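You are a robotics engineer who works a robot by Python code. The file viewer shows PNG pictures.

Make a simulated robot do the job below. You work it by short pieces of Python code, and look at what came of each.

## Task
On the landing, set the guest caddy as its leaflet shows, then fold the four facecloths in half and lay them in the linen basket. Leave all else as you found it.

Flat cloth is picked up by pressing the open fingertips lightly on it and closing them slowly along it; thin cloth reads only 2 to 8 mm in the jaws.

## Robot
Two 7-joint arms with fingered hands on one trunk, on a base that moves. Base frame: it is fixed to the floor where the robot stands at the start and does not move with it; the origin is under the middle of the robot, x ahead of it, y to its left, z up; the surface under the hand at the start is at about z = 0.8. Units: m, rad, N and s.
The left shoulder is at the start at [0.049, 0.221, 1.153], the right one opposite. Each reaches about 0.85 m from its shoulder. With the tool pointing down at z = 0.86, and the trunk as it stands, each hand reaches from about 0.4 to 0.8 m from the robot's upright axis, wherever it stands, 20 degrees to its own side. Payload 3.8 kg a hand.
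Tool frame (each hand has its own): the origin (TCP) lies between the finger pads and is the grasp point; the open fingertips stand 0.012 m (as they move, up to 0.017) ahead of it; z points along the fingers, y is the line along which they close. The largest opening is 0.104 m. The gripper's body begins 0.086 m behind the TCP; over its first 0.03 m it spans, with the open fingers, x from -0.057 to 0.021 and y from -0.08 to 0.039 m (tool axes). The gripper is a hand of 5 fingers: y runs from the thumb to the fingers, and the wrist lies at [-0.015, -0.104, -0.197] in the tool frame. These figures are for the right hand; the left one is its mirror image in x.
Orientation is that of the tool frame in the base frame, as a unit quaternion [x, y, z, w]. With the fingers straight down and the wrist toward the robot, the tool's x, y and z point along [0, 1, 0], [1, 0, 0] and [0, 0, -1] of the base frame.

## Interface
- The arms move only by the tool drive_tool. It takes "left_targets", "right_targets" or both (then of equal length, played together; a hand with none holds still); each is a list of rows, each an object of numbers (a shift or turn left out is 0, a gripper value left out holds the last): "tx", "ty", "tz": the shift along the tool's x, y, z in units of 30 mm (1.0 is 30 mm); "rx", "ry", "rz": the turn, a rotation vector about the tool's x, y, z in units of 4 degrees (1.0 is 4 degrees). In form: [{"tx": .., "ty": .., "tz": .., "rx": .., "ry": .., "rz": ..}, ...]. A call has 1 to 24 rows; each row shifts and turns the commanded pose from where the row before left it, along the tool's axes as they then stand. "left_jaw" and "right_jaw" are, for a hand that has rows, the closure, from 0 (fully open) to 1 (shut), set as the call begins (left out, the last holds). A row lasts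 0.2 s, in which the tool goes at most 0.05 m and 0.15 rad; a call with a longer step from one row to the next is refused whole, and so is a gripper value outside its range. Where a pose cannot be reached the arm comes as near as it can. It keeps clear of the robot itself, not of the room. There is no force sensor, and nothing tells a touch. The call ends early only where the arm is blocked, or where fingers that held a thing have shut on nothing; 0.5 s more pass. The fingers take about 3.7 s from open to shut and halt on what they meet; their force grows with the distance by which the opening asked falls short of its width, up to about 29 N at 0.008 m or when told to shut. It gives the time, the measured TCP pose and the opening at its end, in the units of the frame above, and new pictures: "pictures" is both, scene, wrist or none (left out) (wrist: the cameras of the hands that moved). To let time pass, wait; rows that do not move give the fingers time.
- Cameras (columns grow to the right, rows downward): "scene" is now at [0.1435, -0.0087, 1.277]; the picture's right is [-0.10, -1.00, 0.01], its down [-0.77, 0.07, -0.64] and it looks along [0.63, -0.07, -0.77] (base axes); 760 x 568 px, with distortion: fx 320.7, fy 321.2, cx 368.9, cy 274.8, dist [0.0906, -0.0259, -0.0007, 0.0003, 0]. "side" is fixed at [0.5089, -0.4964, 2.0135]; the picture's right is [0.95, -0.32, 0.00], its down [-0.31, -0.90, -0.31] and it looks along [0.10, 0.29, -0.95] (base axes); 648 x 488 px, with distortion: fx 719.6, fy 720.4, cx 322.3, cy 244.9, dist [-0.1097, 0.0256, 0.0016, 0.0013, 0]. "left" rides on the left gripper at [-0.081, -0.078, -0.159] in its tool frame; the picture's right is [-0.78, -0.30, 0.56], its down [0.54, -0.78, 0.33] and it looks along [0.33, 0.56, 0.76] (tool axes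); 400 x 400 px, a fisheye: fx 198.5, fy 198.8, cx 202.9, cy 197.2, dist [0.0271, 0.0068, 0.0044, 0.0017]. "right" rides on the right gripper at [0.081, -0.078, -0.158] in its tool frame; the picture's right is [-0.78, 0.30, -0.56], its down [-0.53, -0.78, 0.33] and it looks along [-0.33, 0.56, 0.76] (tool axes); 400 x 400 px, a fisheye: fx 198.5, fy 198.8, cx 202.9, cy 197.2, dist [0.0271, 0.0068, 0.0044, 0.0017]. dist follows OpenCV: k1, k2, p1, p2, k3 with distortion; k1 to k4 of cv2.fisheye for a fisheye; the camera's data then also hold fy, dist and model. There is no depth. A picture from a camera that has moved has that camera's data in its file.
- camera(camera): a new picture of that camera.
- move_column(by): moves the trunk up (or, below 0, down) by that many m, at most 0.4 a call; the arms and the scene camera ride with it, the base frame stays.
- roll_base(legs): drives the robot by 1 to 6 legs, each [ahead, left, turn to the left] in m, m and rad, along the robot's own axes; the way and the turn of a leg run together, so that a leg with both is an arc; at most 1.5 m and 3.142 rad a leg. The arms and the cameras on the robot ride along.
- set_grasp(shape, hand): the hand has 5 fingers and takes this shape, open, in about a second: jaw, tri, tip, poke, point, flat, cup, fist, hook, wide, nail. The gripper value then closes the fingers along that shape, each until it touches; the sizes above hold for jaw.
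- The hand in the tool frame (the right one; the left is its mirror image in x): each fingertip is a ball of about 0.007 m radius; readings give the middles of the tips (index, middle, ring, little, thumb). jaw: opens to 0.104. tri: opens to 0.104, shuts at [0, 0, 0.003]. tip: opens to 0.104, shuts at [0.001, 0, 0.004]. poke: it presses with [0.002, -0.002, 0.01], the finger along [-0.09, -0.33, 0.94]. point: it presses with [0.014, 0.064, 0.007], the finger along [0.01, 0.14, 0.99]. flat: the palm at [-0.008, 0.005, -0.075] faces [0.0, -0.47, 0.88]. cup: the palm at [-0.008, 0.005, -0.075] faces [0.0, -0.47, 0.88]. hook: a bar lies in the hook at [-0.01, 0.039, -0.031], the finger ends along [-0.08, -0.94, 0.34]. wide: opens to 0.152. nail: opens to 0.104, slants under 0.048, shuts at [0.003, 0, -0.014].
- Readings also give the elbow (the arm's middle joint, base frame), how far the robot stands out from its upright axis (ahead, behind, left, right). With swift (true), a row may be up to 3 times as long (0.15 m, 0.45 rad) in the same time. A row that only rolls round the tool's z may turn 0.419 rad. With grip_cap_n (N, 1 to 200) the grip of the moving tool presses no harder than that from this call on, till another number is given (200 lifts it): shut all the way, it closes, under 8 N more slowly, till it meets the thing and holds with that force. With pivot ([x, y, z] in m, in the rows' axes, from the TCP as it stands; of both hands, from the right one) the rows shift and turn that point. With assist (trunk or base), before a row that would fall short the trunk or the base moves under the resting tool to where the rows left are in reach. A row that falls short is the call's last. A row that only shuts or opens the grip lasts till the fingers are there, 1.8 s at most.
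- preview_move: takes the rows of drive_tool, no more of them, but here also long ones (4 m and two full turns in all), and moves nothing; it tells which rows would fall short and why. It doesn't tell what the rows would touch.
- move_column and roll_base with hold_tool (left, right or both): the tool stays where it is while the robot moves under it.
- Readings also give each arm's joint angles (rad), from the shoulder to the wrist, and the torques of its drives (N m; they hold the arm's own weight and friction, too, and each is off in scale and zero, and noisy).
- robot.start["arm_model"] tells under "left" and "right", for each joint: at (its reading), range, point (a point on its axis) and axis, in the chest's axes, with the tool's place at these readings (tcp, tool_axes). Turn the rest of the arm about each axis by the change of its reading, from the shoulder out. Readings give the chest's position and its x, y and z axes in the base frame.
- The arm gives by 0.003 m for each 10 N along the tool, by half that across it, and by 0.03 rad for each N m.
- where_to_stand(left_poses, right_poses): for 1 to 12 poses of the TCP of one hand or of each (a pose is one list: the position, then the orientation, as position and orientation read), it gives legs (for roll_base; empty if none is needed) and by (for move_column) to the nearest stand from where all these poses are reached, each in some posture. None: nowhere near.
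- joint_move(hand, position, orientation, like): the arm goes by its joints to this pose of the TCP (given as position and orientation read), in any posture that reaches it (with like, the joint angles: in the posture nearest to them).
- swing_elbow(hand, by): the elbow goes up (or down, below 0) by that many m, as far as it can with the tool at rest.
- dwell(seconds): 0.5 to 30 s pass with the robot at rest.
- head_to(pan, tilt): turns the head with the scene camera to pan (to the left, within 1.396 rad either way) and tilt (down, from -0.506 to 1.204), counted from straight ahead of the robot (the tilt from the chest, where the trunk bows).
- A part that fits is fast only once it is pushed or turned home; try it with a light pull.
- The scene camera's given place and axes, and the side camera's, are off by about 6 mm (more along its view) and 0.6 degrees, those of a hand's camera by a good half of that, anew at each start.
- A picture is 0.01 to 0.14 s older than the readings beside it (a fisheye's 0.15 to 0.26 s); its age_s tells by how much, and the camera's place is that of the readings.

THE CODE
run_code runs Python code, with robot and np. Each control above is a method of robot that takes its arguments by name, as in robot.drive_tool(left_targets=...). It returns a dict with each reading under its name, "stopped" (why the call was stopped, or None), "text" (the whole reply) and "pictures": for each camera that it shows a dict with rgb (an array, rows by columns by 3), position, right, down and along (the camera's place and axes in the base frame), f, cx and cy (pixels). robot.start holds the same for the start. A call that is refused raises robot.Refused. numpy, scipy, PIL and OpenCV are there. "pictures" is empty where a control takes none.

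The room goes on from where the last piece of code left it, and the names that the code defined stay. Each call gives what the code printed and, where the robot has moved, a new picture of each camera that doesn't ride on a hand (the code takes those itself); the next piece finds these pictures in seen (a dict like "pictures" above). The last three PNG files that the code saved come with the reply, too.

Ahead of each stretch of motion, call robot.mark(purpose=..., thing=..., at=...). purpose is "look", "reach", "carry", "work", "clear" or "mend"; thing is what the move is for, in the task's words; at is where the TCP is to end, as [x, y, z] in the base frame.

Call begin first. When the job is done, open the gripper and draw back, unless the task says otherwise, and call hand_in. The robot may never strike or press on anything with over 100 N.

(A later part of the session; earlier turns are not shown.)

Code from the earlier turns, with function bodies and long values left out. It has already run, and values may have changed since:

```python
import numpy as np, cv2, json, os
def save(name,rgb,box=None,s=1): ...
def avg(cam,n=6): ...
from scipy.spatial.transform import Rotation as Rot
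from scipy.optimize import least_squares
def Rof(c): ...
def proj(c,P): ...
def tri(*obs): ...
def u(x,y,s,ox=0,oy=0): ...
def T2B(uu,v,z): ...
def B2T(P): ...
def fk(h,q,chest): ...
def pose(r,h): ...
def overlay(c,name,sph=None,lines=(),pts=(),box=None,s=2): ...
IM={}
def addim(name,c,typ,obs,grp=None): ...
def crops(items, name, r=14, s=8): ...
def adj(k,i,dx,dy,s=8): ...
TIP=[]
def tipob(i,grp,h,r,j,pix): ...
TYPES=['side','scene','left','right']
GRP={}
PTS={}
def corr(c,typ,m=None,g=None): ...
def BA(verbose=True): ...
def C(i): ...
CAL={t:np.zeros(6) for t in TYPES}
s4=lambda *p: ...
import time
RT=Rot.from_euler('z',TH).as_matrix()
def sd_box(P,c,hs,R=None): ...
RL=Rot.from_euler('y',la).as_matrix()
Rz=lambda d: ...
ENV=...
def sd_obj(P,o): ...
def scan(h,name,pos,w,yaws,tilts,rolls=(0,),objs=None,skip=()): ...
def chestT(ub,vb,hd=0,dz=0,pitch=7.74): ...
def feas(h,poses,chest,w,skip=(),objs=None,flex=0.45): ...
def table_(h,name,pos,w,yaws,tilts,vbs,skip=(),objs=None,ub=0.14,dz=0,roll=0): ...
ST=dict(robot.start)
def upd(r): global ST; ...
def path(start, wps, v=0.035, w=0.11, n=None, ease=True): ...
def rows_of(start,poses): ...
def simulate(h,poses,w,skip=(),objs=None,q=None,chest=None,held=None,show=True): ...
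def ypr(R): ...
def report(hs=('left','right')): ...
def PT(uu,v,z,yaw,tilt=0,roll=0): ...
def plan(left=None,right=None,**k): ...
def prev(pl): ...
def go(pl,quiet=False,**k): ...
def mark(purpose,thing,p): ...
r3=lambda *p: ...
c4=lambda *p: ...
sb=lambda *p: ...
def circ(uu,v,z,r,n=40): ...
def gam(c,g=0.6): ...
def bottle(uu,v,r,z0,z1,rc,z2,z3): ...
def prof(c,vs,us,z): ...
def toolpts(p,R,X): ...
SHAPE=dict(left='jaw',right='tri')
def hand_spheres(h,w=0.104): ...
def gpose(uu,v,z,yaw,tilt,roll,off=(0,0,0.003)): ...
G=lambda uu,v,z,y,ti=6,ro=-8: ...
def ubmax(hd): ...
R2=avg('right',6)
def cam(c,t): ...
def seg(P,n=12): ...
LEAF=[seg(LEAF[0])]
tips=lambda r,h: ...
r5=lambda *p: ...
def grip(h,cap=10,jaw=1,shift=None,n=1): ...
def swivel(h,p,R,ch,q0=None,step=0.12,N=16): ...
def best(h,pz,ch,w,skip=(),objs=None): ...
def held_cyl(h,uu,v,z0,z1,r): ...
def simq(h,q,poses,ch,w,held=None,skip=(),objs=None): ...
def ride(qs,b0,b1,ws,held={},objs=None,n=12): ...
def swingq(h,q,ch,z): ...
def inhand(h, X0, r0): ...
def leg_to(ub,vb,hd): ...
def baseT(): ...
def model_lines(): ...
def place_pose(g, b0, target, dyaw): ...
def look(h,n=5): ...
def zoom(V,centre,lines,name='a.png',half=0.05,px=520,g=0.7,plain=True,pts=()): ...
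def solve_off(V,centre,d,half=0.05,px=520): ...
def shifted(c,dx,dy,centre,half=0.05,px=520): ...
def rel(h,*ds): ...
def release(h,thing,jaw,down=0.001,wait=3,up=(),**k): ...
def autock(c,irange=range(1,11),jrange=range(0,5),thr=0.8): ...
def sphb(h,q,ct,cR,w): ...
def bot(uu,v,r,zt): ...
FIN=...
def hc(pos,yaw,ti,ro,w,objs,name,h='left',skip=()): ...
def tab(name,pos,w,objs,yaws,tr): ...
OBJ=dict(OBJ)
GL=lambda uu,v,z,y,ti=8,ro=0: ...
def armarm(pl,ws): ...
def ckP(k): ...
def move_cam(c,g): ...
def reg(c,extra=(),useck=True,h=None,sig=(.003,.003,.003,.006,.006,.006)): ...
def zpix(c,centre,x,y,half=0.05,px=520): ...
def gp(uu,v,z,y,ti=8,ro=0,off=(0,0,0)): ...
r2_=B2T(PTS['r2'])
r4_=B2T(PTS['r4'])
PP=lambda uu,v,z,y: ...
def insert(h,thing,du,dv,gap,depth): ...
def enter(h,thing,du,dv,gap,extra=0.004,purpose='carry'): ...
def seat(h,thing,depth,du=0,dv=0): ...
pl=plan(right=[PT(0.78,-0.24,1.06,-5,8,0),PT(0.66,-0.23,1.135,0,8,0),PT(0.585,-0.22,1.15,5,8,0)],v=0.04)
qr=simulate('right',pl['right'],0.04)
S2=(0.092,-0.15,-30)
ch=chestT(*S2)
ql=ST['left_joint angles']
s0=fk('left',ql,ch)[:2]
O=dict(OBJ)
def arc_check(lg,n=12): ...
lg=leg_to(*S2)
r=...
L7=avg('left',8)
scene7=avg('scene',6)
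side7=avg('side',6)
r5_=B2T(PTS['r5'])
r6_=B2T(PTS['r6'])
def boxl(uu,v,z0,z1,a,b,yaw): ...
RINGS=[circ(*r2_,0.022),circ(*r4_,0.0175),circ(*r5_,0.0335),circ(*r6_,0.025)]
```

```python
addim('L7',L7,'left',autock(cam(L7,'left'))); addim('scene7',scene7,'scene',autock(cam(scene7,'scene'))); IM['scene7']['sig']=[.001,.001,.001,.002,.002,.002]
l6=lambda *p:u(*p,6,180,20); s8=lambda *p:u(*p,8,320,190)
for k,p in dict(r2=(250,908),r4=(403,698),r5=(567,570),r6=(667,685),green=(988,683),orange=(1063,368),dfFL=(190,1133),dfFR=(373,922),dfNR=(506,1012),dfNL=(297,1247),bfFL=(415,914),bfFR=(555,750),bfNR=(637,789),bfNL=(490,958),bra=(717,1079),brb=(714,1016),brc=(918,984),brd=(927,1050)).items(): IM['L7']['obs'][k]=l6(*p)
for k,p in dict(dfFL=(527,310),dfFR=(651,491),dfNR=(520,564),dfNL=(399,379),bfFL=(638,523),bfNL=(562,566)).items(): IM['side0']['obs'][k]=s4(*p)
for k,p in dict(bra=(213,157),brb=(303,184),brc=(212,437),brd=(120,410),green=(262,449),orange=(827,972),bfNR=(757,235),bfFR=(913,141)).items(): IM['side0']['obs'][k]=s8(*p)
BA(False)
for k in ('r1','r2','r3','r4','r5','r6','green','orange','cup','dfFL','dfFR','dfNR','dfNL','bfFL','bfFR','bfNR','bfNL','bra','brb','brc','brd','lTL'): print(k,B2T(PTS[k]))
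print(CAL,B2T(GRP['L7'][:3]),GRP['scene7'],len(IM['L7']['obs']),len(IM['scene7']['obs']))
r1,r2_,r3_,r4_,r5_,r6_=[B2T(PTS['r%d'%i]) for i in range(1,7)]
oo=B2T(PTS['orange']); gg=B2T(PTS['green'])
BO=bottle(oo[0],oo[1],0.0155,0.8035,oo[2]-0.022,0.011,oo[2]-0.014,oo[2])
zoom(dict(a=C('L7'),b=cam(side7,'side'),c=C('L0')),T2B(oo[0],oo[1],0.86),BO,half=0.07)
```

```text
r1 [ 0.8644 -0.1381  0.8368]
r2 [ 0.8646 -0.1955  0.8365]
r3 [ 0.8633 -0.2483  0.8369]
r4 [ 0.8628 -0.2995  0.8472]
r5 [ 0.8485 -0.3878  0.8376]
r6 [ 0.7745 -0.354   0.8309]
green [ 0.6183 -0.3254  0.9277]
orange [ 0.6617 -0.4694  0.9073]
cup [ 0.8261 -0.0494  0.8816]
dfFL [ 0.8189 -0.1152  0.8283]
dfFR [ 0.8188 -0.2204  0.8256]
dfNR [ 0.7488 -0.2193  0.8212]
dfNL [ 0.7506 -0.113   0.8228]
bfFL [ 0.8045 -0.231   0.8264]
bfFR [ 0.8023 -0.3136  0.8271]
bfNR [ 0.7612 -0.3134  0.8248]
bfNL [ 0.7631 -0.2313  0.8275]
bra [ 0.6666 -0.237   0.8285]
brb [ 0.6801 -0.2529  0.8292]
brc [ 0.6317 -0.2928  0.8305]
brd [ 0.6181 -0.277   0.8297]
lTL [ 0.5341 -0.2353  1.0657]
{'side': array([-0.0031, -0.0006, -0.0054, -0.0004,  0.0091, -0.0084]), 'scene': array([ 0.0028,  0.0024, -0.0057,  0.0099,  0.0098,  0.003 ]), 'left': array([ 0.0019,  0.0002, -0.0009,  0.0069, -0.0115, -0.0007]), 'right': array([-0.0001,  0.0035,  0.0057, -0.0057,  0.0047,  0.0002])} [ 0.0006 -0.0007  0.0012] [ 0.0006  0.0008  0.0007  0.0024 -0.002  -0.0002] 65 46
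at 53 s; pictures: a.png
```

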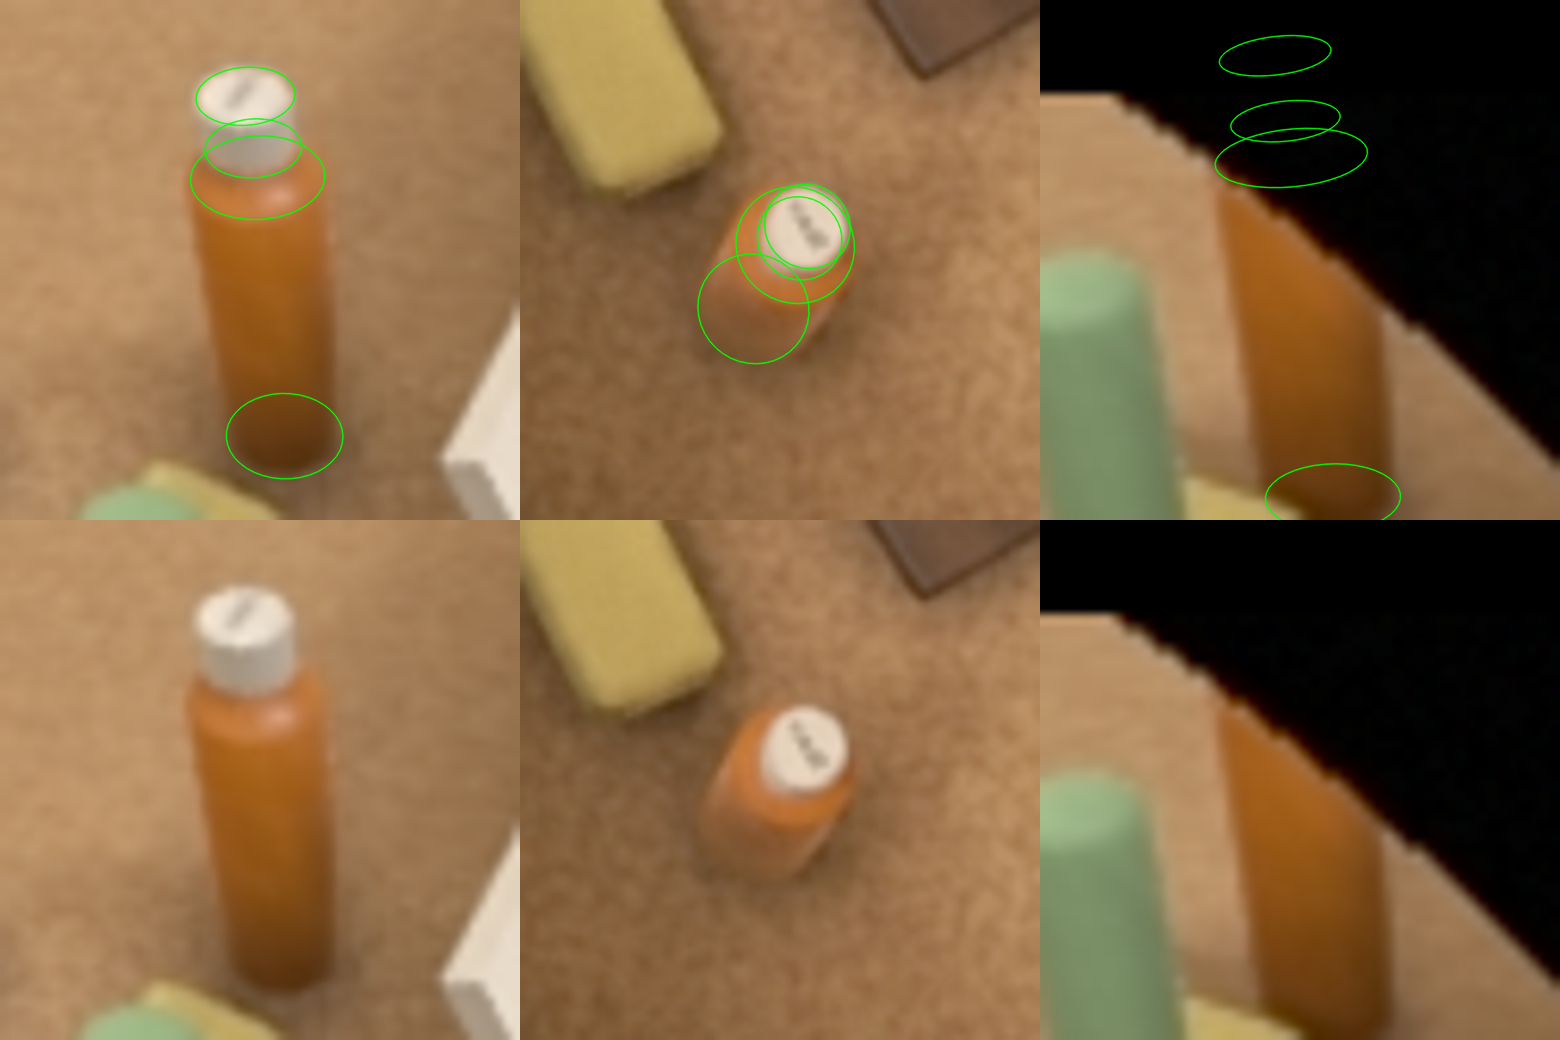

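```python
OBJ['orange']=('c',oo[0],oo[1],0.013,oo[2]); OBJ['green']=('c',gg[0],gg[1],0.011,gg[2])
ENV['leaflet']=lambda P:sd_box(P,(0.460,-0.444,0.937),(0.005,0.2115,0.151),RL)
zg=oo[2]-0.0068
wps=[gp(0.70,-0.22,1.0,-60),gp(0.69,-0.36,0.99,-93),gp(0.665,-0.462,0.948,-100),gp(oo[0],oo[1],zg+0.026,-100)]
pl=plan(left=wps,v=0.04); simulate('left',pl['left'],0.06); prev(pl)
mark('reach','orange bottle',gp(oo[0],oo[1],zg,-100)[0])
upd(robot.set_grasp(shape='tri',hand='left'))
pl=plan(left=wps,v=0.04); r=go(pl,left_jaw=0.55); print(ST['left_fingertips'])
V=look('left'); V.pop('scene'); cen=T2B(oo[0],oo[1],0.89)
zoom(V,cen,BO+RINGS+boxl(0.660,-0.394,0.803,0.827,0.022,0.035,-4),half=0.075,px=700,pts=tips(ST,'left')[[0,1,4]])
overlay(gam(V['hand']),'b.png',lines=[circ(*r2_,0.022),circ(*r4_,0.0175),circ(*r5_,0.0335),circ(*r6_,0.025)]+BO,pts=[PTS[k] for k in ('green','bra','brb','brc','brd')],s=3)
```

```text
left n 17 worst [((0.0193, 'orange', 19), 16, 1.7231363175306877e-16), ((0.0299, 'orange', 19), 15, 2.589936869540325e-16), ((0.0499, 'orange', 0), 14, 3.3572088298147065e-16)] maxerr 0.0000 
   q [ 1.28  0.17 -0.73  0.92  1.3  -1.25 -0.8 ] elbow [ 0.5   -0.089  1.05 ] reach 0.582
every row is in reach
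left uvz [ 0.6617 -0.4703  0.9297] yaw,tilt,roll [-100.1    7.6   -0.2] w 0.0459 q [1.272, 0.161, -0.712, 0.909, 1.279, -1.269, -0.801] elbow [ 0.498 -0.092  1.05 ]
stopped None t 58.3 base [0.1257, -0.1245, -0.297] chest [0.1332, -0.1262, 1.1573] [0.9466, -0.2925, -0.1354]
[[-0.0089, 0.0304, 0.004], [0.0089, 0.0299, 0.0042], [0.0249, -0.0068, -0.0552], [0.0361, -0.0083, -0.0609], [0.0003, -0.031, 0.0034]]
at 58 s; pictures: scene, side, a.png, b.png
```

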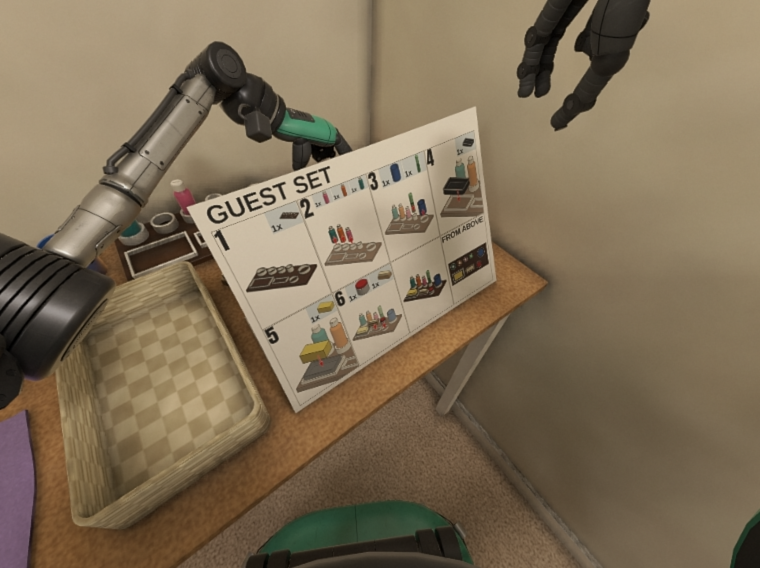

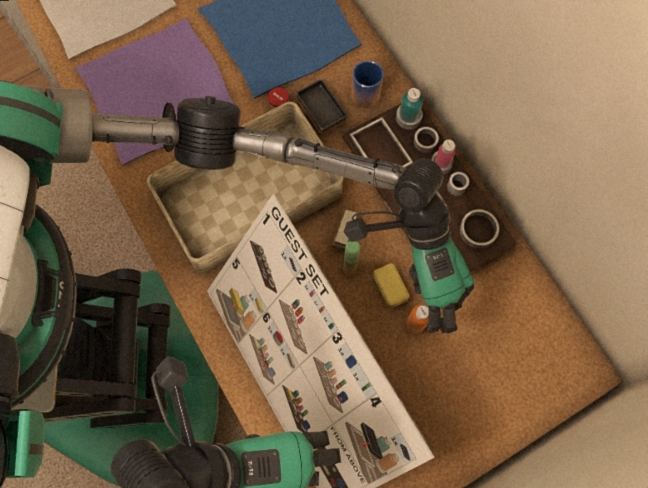

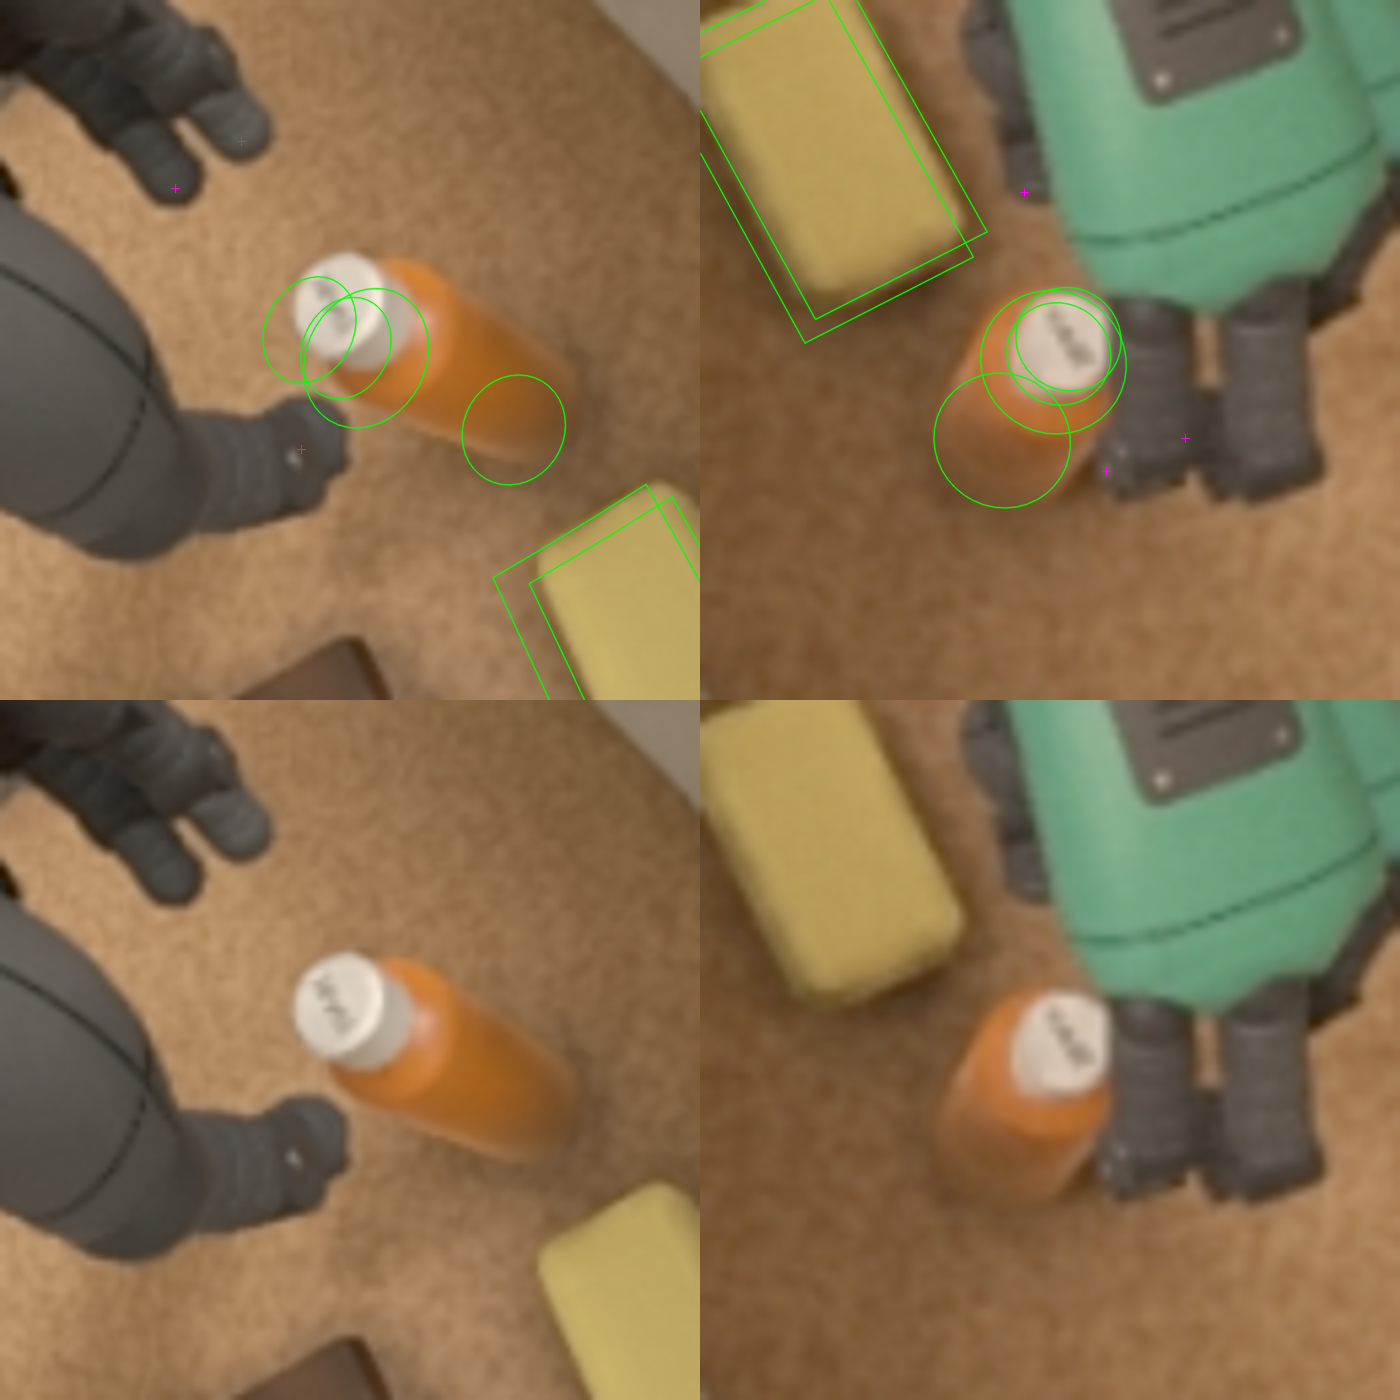

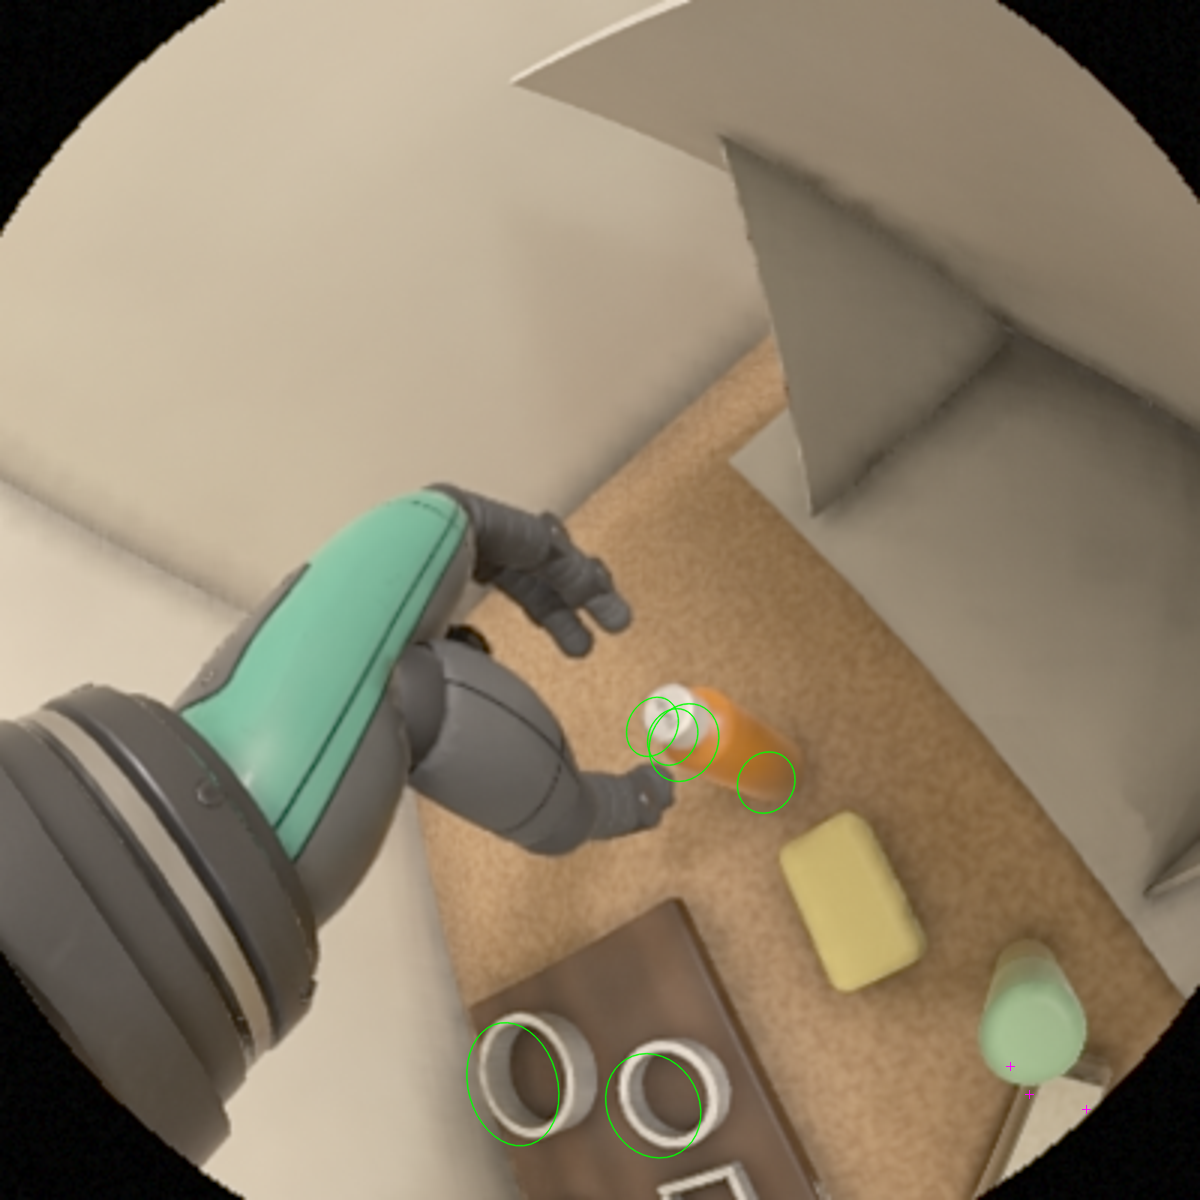

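```python
def raw(c,t):
    m=CAL[t]; R=Rof(c)@Rot.from_rotvec(m[3:]).as_matrix().T; d=dict(c); d.update(position=c['position']-R@m[:3],right=R[:,0],down=R[:,1],along=R[:,2]); return d
L8=raw(V['hand'],'left'); st8=dict(ST); side8=V['side']
zp=lambda x,y:zpix(V['hand'],cen,x,y,0.075,700)
addim('L8',L8,'left',dict(orange=zp(338,305),r5=r3(524,1072),r6=r3(668,1092),green=r3(1031,1037),bfNR=r3(741,1164),bfFR=r3(657,1191)))
IM['L8']['sig']=[.003,.003,.003,.004,.004,.004]
crops([(L8,p,k) for k,p in IM['L8']['obs'].items()],'a.png',r=22,s=5)
for j,p in ((0,(240,130)),(1,(173,178)),(4,(313,432))):
    for _ in range(3): tipob('L8','L8','left',st8,j,zp(*p))
crops([(L8,zp(*p),'t') for p in ((240,130),(173,178),(313,432))]+[(R2,r5(*p),'r') for p in ((596,500),(662,542),(524,806))],'b.png')
```

```text
at 58 s; pictures: a.png, b.png
```

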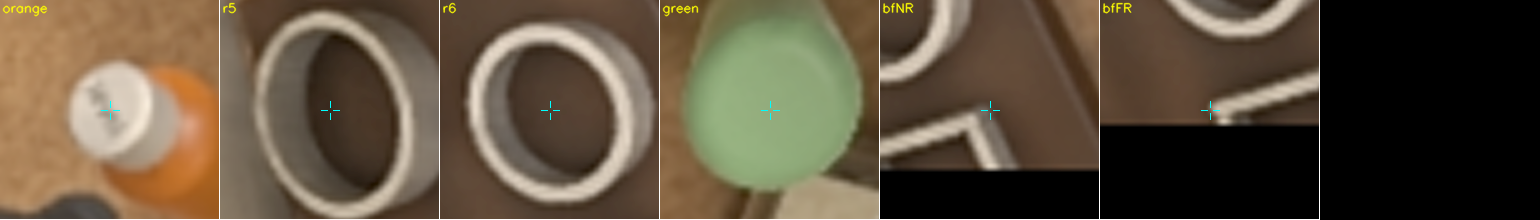

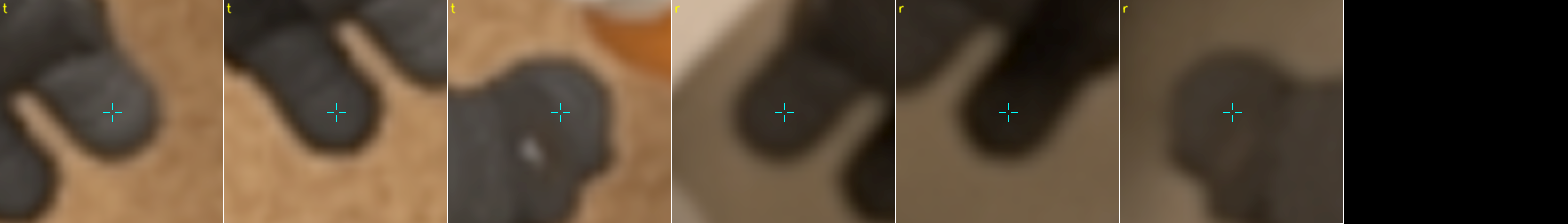

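```python
for k,dx,dy in (('r5',4,4),('r6',1,2),('green',-2,4),('bfNR',-14,2)): adj(k,'L8',dx,dy,5)
IM['L8']['obs'].pop('bfFR')
for i in range(len(TIP)-3,len(TIP)): TIP[i]=(*TIP[i][:3],TIP[i][3]+np.array([-1.1,0]))
def BA(verbose=False):
    cnt={}
    for i,v in IM.items():
        for k in v['obs']: cnt.setdefault(k,[]).append(i)
    free=[k for k in cnt if len(cnt[k])>1 and not k.startswith('ck')]
    grps=[g for g in dict.fromkeys(v['grp'] for v in IM.values()) if g not in ('side0','scene0')]
    gs={v['grp']:v.get('sig',[.0025,.0025,.0025,.005,.005,.005]) for v in IM.values()}
    x0=[CAL[t] for t in TYPES]+[GRP.get(g,np.zeros(6)) for g in grps]+[PTS['ck']]
    x0+=[PTS[k] if k in PTS else tri(*[(C(i),IM[i]['obs'][k]) for i in cnt[k]])[0] for k in free]
    x0=np.concatenate(x0); ng=len(grps)
    def unpack(x):
        cal={t:x[6*i:6*i+6] for i,t in enumerate(TYPES)}; G={g:x[24+6*i:30+6*i] for i,g in enumerate(grps)}
        o=24+6*ng; ck=x[o:o+6]; P={k:x[o+6+3*i:o+9+3*i] for i,k in enumerate(free)}; return cal,G,ck,P
    def f(x,rep=False):
        cal,G,ck,P=unpack(x); r=[]; cams={}
        for t in TYPES:
            k=1 if t in('side','scene') else 0.6
            r+=[cal[t]/(k*np.array([.005,.005,.008,.009,.009,.009]))]
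        for g in grps: r.append(G[g]/np.array(gs[g]))
        e1=np.array([np.cos(ck[3]),np.sin(ck[3]),0]); e2=np.array([e1[1],-e1[0],0])
        for i,v in IM.items():
            c=corr(v['c'],v['typ'],cal[v['typ']],G.get(v['grp'])); cams[i]=c
            ks=[k for k in v['obs'] if k in P or k.startswith('ck')]
            if not ks: continue
            X=np.array([P[k] if k in P else ck[:3]+e1*ck[4]*int(k[2:].split('_')[0])+e2*ck[5]*int(k.split('_')[1]) for k in ks])
            e=proj(c,X)-np.array([v['obs'][k] for k in ks]); w=np.array([0.5 if k in P else 0.6 for k in ks])
            r.append((e/w[:,None]).ravel())
            if rep: print(i,'rms %.2f'%np.sqrt((e**2).mean()),[(k,np.round(a,1).tolist()) for k,a in zip(ks,e) if np.abs(a).max()>1.2])
        for i,g,F,pix in TIP:
            o=cams[g]['position']-G[g][:3]; e=proj(cams[i],o+G[g][:3]+Rot.from_rotvec(G[g][3:]).apply(F-o))-pix; r.append(e/1.5)
            if rep: print(i,np.round(e,1),end='; ')
        return np.concatenate(r)
    s=least_squares(f,x0,loss='soft_l1',f_scale=2,x_scale=0.005,max_nfev=25)
    cal,G,ck,P=unpack(s.x); CAL.update(cal); GRP.update(G); PTS.update(P); PTS['ck']=ck
    if verbose:
        f(s.x,True); print()
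        for t in TYPES: print(t,cal[t][:3]*1000,np.degrees(cal[t][3:]))
        for g in G: print(g,(B2T(G[g][:3])*1000).round(1),np.degrees(G[g][3:]).round(2))
t=time.time(); BA(True); print(time.time()-t)
for k in ('r1','r2','r3','r4','r5','r6','green','orange','cup','pNR','pNL','bNL','bFR'): print(k,B2T(PTS[k]))
def tooloff(g,r,h): 
    o=C(g)['position']-GRP[g][:3]; return B2T(GRP[g][:3]+np.cross(GRP[g][3:],pose(r,h)[0]-o))
off=tooloff('L8',st8,'left'); print('off',off)
```

```text
side0 rms 0.35 []
scene0 rms 0.32 []
L0 rms 0.44 [('ck2_0', [0.0, -1.4])]
R0 rms 0.37 []
R1 rms 0.20 []
scene1 rms 0.29 []
R2 rms 0.13 []
scene6 rms 0.46 [('ck2_0', [0.4, -1.3])]
L6 rms 0.40 []
R6 rms 0.49 [('ck2_0', [1.2, -0.7]), ('ck3_0', [-0.2, 1.3])]
L7 rms 0.48 [('ck2_0', [-0.4, -1.2]), ('ck3_0', [1.2, 0.6]), ('ck4_4', [1.2, 0.1]), ('ck9_4', [0.1, -1.3])]
scene7 rms 0.63 [('ck2_0', [0.4, -2.2]), ('ck2_1', [-1.5, 0.3])]
L8 rms 0.25 []
side0 [-0.1  0.7]; side0 [-0.4  0. ]; scene0 [1.9 1.1]; scene0 [ 1.5 -1.8]; L0 [ 1.  -0.2]; L0 [-0.7 -2.9]; scene0 [-0.7  0.7]; scene0 [-0.7 -0.8]; R0 [-0.6  0.2]; R0 [ 1.2 -2.3]; R1 [ 1.5 -0.2]; R1 [0.5 1. ]; R1 [ 0.9 -0.1]; scene1 [0.7 2.8]; scene1 [1.1 0.5]; R2 [-0.2 -1. ]; R2 [-1.3  0.3]; R2 [-0.  -0.5]; scene2 [ 0.6 -0.4]; L8 [0.3 0.3]; L8 [0.3 0.3]; L8 [0.3 0.3]; L8 [0.4 0.3]; L8 [0.4 0.3]; L8 [0.4 0.3]; L8 [-0.8  1.1]; L8 [-0.8  1.1]; L8 [-0.8  1.1]; 
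side [-0.1831  0.5934 -3.4315] [ 0.0099  0.2817 -0.413 ]
scene [ 2.7258  1.6581 -6.7646] [0.3626 0.5608 0.2074]
left [ 1.054   1.0305 -1.7139] [ 0.1651 -0.4408  0.1159]
right [0.4678 3.496  5.2988] [-0.4078  0.0982 -0.0185]
L0 [1.9 0.2 0.2] [-0.03 -0.21  0.15]
R0 [-1.3  0.6 -1.3] [-0.09  0.02 -0.06]
R1 [-0.3  1.1 -0.8] [0.03 0.34 0.03]
R2 [-0.9 -0.3 -0.9] [ 0.12  0.04 -0.1 ]
scene6 [-0.4 -0.3  0. ] [-0.05  0.04  0.04]
L6 [0.3 0.7 1.4] [-0.05 -0.19  0.08]
R6 [-3.2  0.2 -1. ] [-0.01 -0.08 -0.09]
L7 [ 0.9 -1.3  0.4] [ 0.23 -0.22 -0.19]
scene7 [0.5 0.5 0.4] [ 0.09 -0.08  0.02]
L8 [2.9 1.1 2.3] [-0.01 -0.22  0.04]
11.317917585372925
r1 [ 0.8616 -0.1376  0.8363]
r2 [ 0.8617 -0.1949  0.836 ]
r3 [ 0.8604 -0.2477  0.8364]
r4 [ 0.8599 -0.2987  0.8465]
r5 [ 0.8455 -0.3869  0.8364]
r6 [ 0.7716 -0.3531  0.8302]
green [ 0.6166 -0.3248  0.9274]
orange [ 0.6596 -0.4687  0.9067]
cup [ 0.8236 -0.049   0.8813]
pNR [0.3592 0.0615 0.8036]
pNL [0.3693 0.2982 0.805 ]
bNL [0.6404 0.2925 0.8052]
bFR [0.8768 0.0508 0.8064]
off [0.0035 0.0009 0.0027]
at 58 s; pictures: none, as the robot has not moved
```

```python
r1,r2_,r3_,r4_,r5_,r6_=[B2T(PTS['r%d'%i]) for i in range(1,7)]
oo=B2T(PTS['orange']); gg=B2T(PTS['green']); zg=oo[2]-0.0066
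BO=bottle(oo[0],oo[1],0.0155,0.8035,oo[2]-0.022,0.011,oo[2]-0.014,oo[2])
tp=gp(oo[0],oo[1],zg,-100,off=off)
pl=plan(left=[gp(oo[0],oo[1],zg+0.016,-100,off=off),tp],v=0.012); r=go(pl); print(B2T(tp[0]))
c=cam(avg('left',4),'left'); BOt=[x-RT@off for x in BO]; bO=T2B(oo[0],oo[1],0.8035)-RT@off
zoom(dict(a=c,b=cam(avg('side',3),'side')),cen,BOt,half=0.06,pts=tips(ST,'left')[[0,1,4]])
```

```text
left uvz [ 0.6559 -0.4706  0.9009] yaw,tilt,roll [-100.1    8.3    0. ] w 0.0459 q [1.208, 0.168, -0.712, 0.937, 1.269, -1.222, -0.822] elbow [ 0.493 -0.086  1.033]
stopped None t 59.6 base [0.1257, -0.1245, -0.297] chest [0.1332, -0.1263, 1.1573] [0.9466, -0.2925, -0.1354]
[ 0.6559 -0.4706  0.9011]
at 60 s; pictures: scene, side, a.png
```

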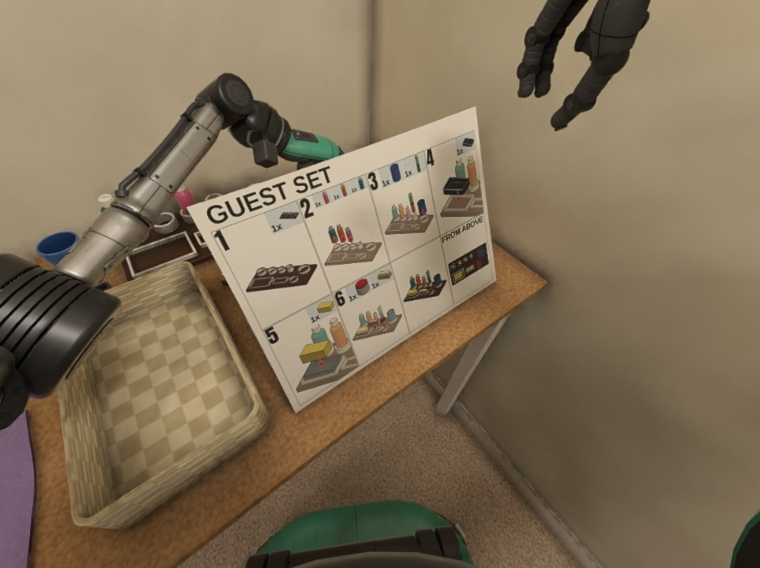

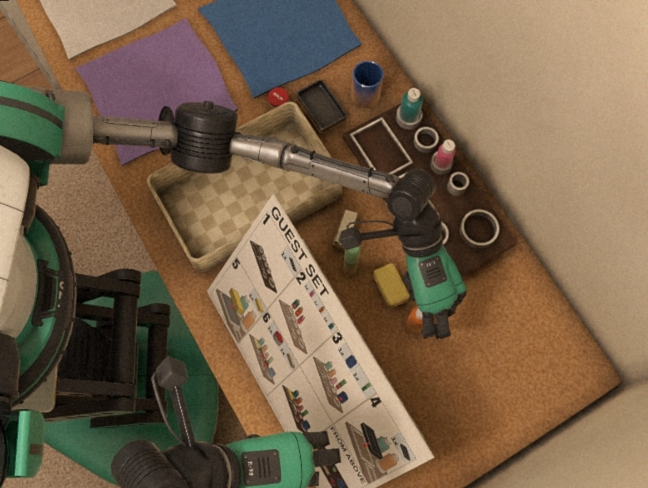

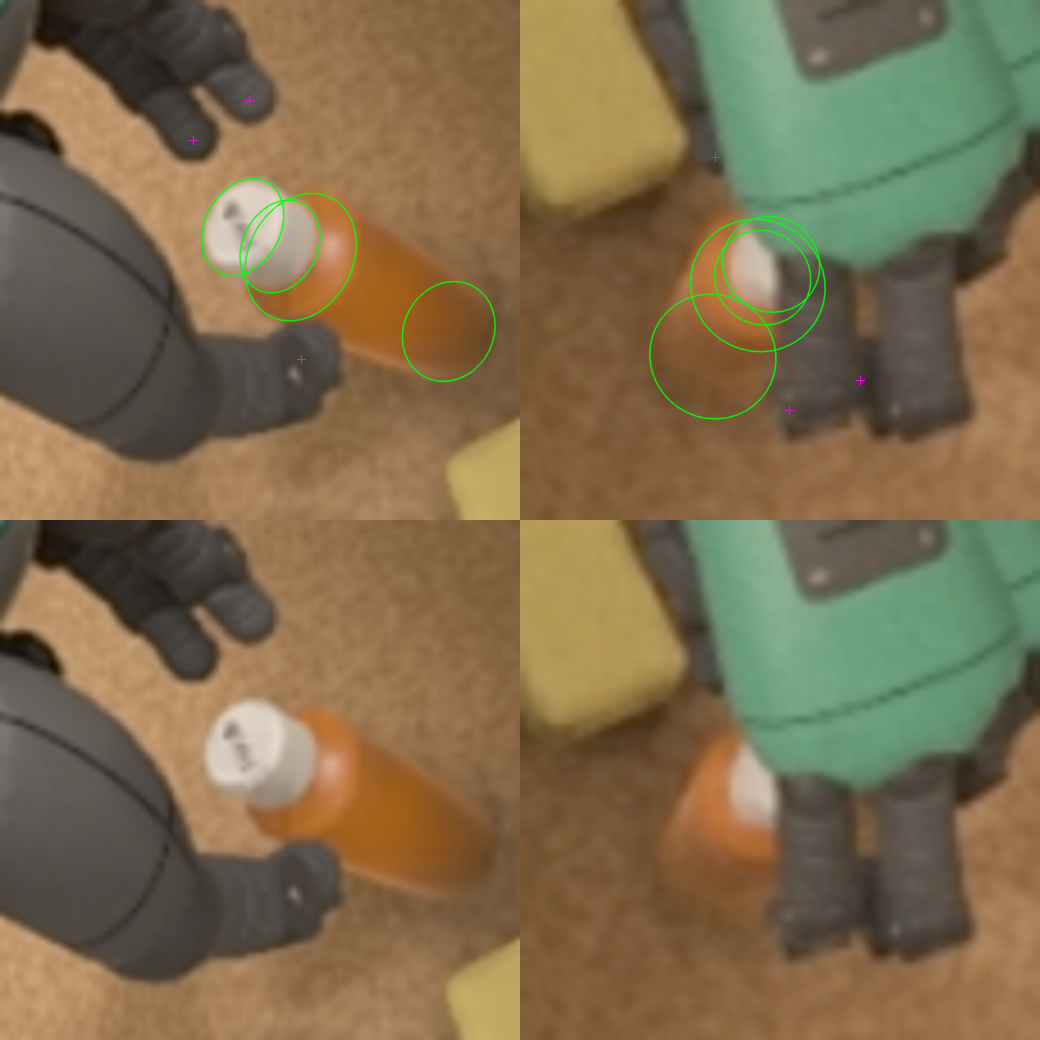

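```python
r=grip('left',10,n=1)
gO=pose(ST,'left'); b0=B2T(bO)
PP=lambda uu,v,z,y: place_pose(gO,bO,(uu,v,z),y+100)
HO=held_cyl('left',b0[0],b0[1],0.801,0.895,0.0155); OB=dict(OBJ); OB.pop('orange')
pl=plan(left=[PP(b0[0]+0.003,b0[1],0.835,-100),PP(0.70,-0.43,0.872,-90),PP(0.76,-0.30,0.885,-55),PP(0.805,-0.205,0.875,-22),PP(0.853,-0.196,0.862,-15),PP(r2_[0]-0.002,r2_[1],0.845,-15)],v=0.035)
simulate('left',pl['left'],0.021,objs=OB,held=HO,skip=('table','ring_orange')); simulate('left',pl['left'],0.021,objs=OB,skip=('wallB',))
if 0.008<ST['left_grip_width']<0.024:
    mark('carry','orange bottle',PP(r2_[0],r2_[1],0.817,-15)[0]); r=go(pl); print(ST['left_fingertips'])
    V=look('left'); cen=T2B(r2_[0],r2_[1],0.85)
    zoom(V,cen,inhand('left',BOt[:2],gO)+[circ(*r2_,0.022),circ(*r2_,0.0183),circ(*r3_,0.0205)],half=0.04)
    print(B2T(inhand('left',[bO],gO)[0])-r2_)
```

```text
left uvz [ 0.656  -0.4705  0.9009] yaw,tilt,roll [-100.1    8.3    0. ] w 0.0129 q [1.208, 0.168, -0.712, 0.937, 1.269, -1.222, -0.822] elbow [ 0.493 -0.086  1.033]
stopped None t 61.8 base [0.1257, -0.1245, -0.297] chest [0.1332, -0.1262, 1.1573] [0.9466, -0.2925, -0.1354]
[[-0.0089, 0.0109, 0.0036], [0.009, 0.0135, 0.0044], [0.0252, -0.0071, -0.0602], [0.0357, -0.0071, -0.0655], [-0.0003, -0.0177, 0.0028]]
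left n 18 worst [((0.021, 'wallB', 7), 17, 6.010895622394656e-17), ((0.024, 'wallB', 7), 16, 3.58331235035558e-16), ((0.0272, 'soap', 58), 0, 5.83200845884002e-16)] maxerr 0.0000 
   q [ 1.06  0.69 -0.59  1.36  0.53 -1.24  0.57] elbow [0.508 0.07  1.03 ] reach 0.519
left n 18 worst [((0.0328, 'leaflet', 37), 0, 5.83200845884002e-16), ((0.0406, 'leaflet', 37), 1, 2.244089904749007e-16), ((0.0419, 'teal', 19), 17, 6.010895622394656e-17)] maxerr 0.0000 
   q [ 1.06  0.69 -0.59  1.36  0.53 -1.24  0.57] elbow [0.508 0.07  1.03 ] reach 0.519
left uvz [ 0.8597 -0.1953  0.9445] yaw,tilt,roll [-14.9   8.4  -0.1] w 0.0125 q [1.056, 0.698, -0.599, 1.375, 0.532, -1.244, 0.579] elbow [0.508 0.072 1.029]
stopped None t 66.5 base [0.1257, -0.1245, -0.297] chest [0.1334, -0.1261, 1.1571] [0.9466, -0.2926, -0.1357]
[[-0.0102, 0.0101, 0.0038], [0.0102, 0.0122, 0.0039], [0.0248, -0.0033, -0.0665], [0.0365, -0.0056, -0.07], [-0.0003, -0.0177, 0.0028]]
[-0.0028 -0.0005  0.0085]
at 67 s; pictures: scene, side, a.png
```

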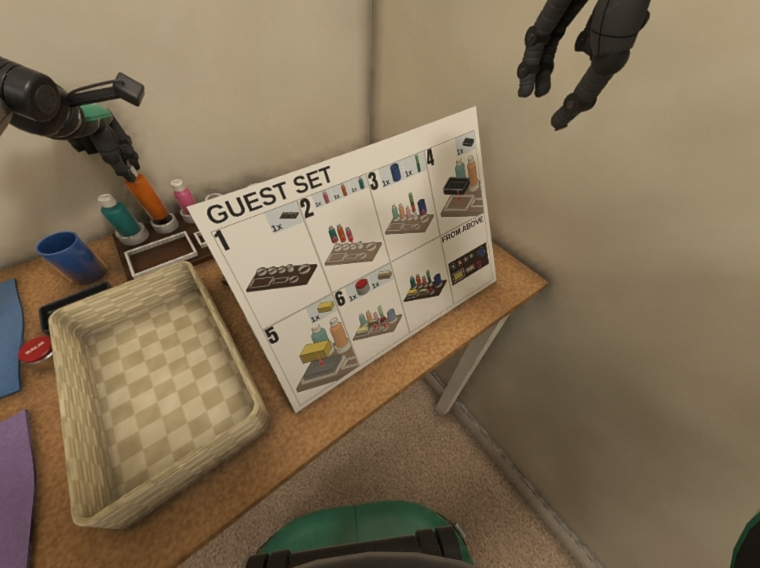

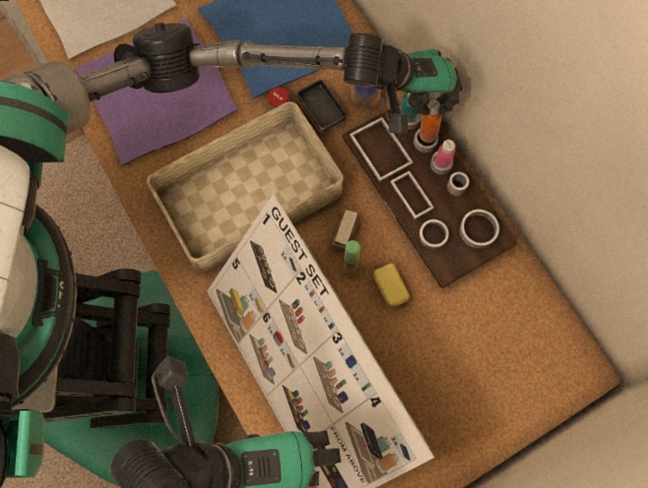

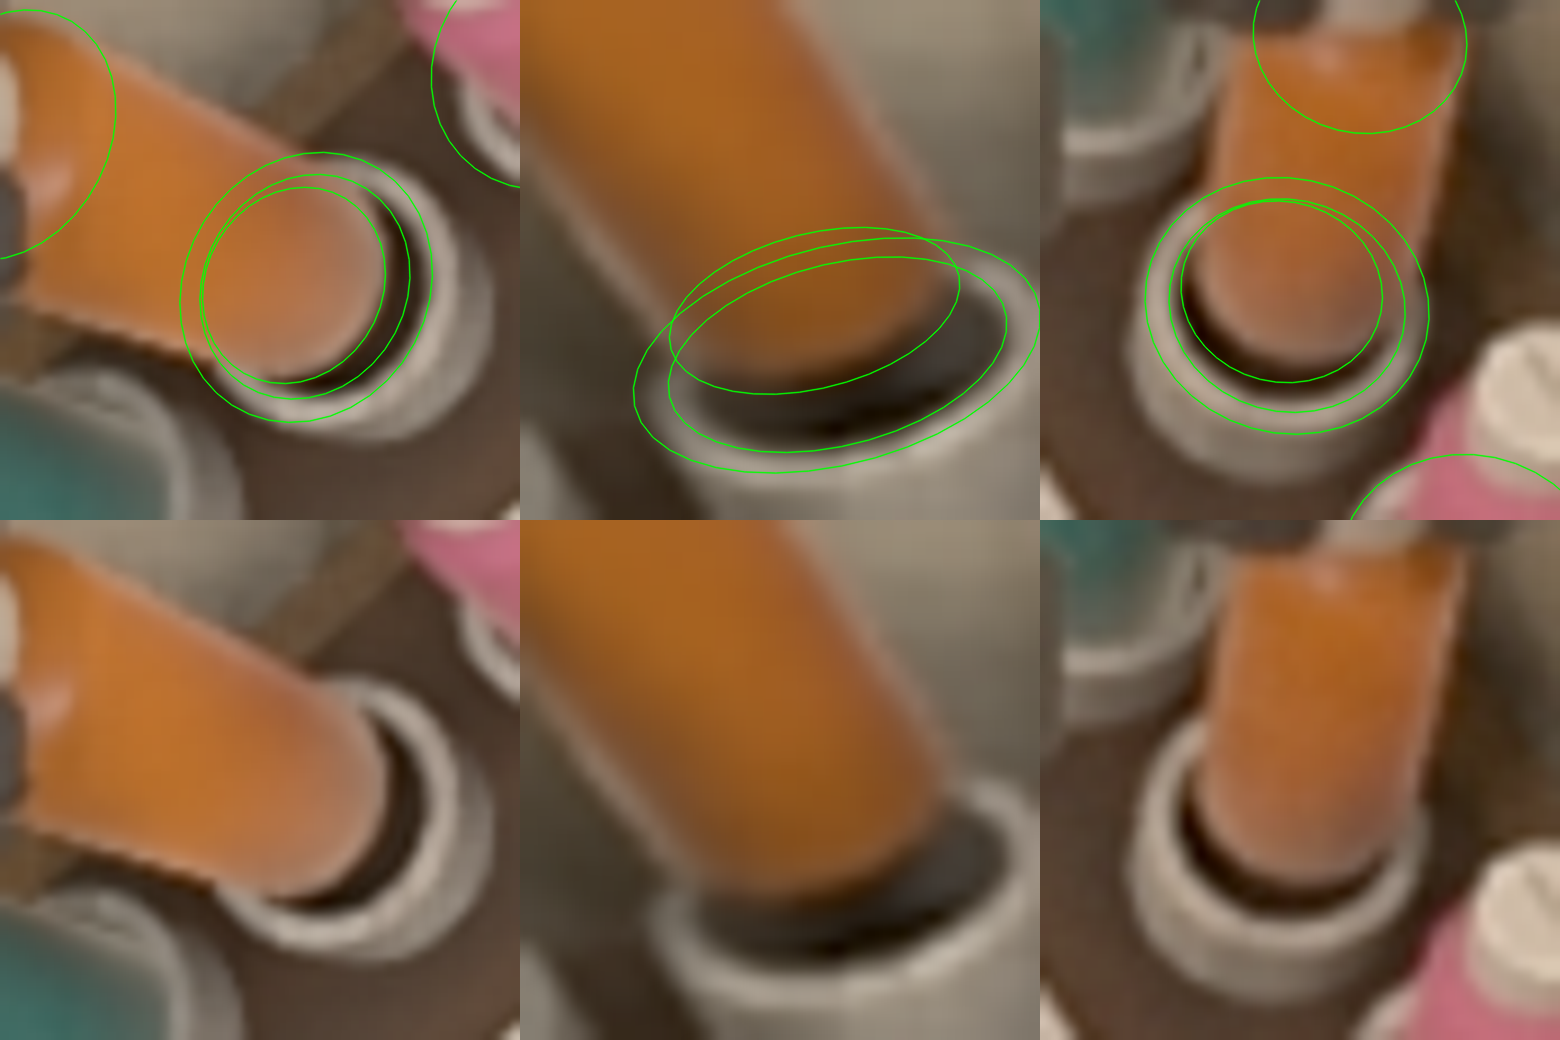

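```python
o=solve_off(V,cen,dict(hand=(-19,-11),scene=(-8,-21),side=(17,-16)),half=0.04)
V2=dict(hand=shifted(V['hand'],22,6,cen,0.04),scene=shifted(V['scene'],8,5,cen,0.04),side=V['side'])
zoom(V2,cen,[x+RT@o for x in inhand('left',BOt[:2],gO)]+[circ(*r2_,0.022),circ(*r2_,0.0183),circ(*r3_,0.0205)],half=0.04,plain=False,g=0.55)
d=B2T(inhand('left',[bO],gO)[0])-r2_+o; print(d)
```

```text
offset mm (u,v,z) [3.  0.2 1.1] res px [ 4.7 -3.9 -5.4  1.  -0.4  2.8]
[ 0.0002 -0.0003  0.0095]
at 67 s; pictures: a.png
```

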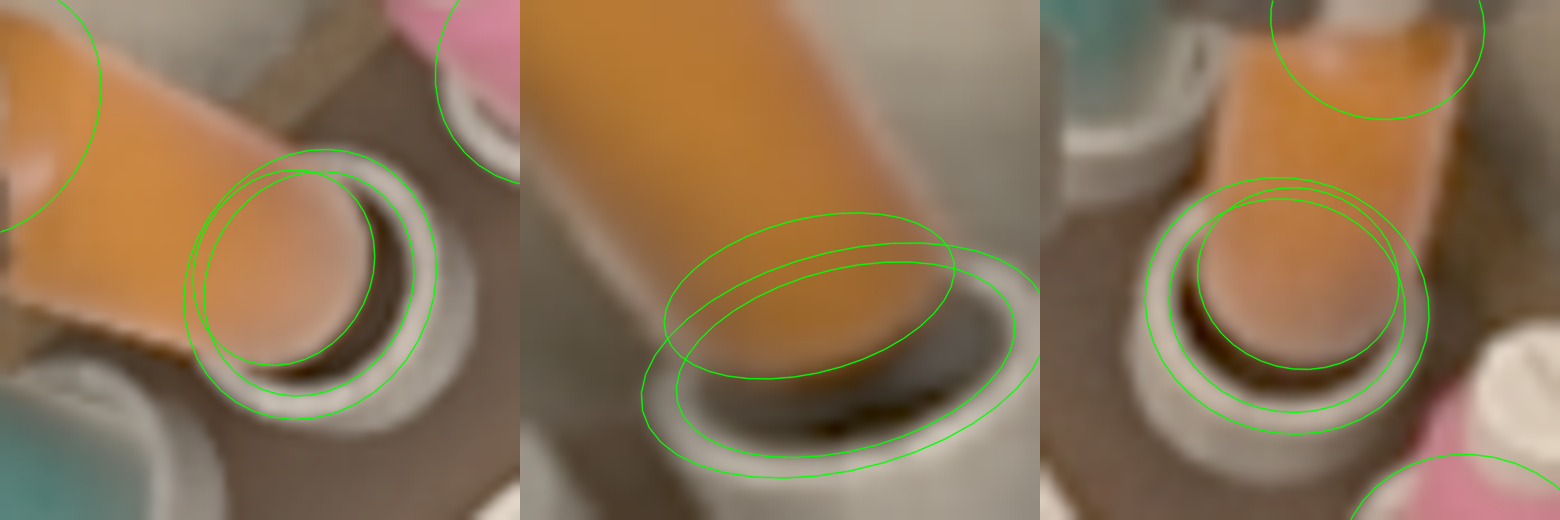

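```python
def enter(h,thing,du,dv,gap,extra=0.005,purpose='carry'):
    ds=([(du*0.8,dv*0.8,-0.0005)] if np.hypot(du,dv)>0.0015 else [])+[(du,dv,-gap*0.3),(du,dv,-gap*0.7),(du,dv,-gap),(du,dv,-gap-extra*0.6),(du,dv,-gap-extra)]
    pl={h:rel(h,*ds)}; mark(purpose,thing,pl[h][-1][0]); r=go(pl); e=B2T(pose(ST,h)[0]-pl[h][-1][0]); print('err mm',(e*1000).round(1),ST[h+'_fingertips'],ST[h+'_joint torques']); return e
print(ST['left_joint torques'])
e=enter('left','orange bottle',0,0.0003,0.0095,0.006)
V=look('left',3); zoom(V,cen,[circ(*r2_,0.022)],half=0.05)
```

```text
[15.82, 3.86, 5.61, 3.7, -0.51, 0.71, 0.09]
left uvz [ 0.8598 -0.1956  0.9291] yaw,tilt,roll [-14.9   8.4  -0.1] w 0.0125 q [1.03, 0.696, -0.6, 1.368, 0.52, -1.213, 0.588] elbow [0.505 0.073 1.024]
stopped None t 67.8 base [0.1257, -0.1245, -0.297] chest [0.1334, -0.1261, 1.1571] [0.9466, -0.2925, -0.1357]
err mm [ 0.2 -0.5  0.1] [[-0.0102, 0.0101, 0.0038], [0.0102, 0.0122, 0.0039], [0.0248, -0.0033, -0.0665], [0.0365, -0.0056, -0.07], [-0.0003, -0.0177, 0.0028]] [15.1, 3.84, 5.24, 3.88, -0.41, 0.85, 0.1]
at 68 s; pictures: scene, side, a.png
```

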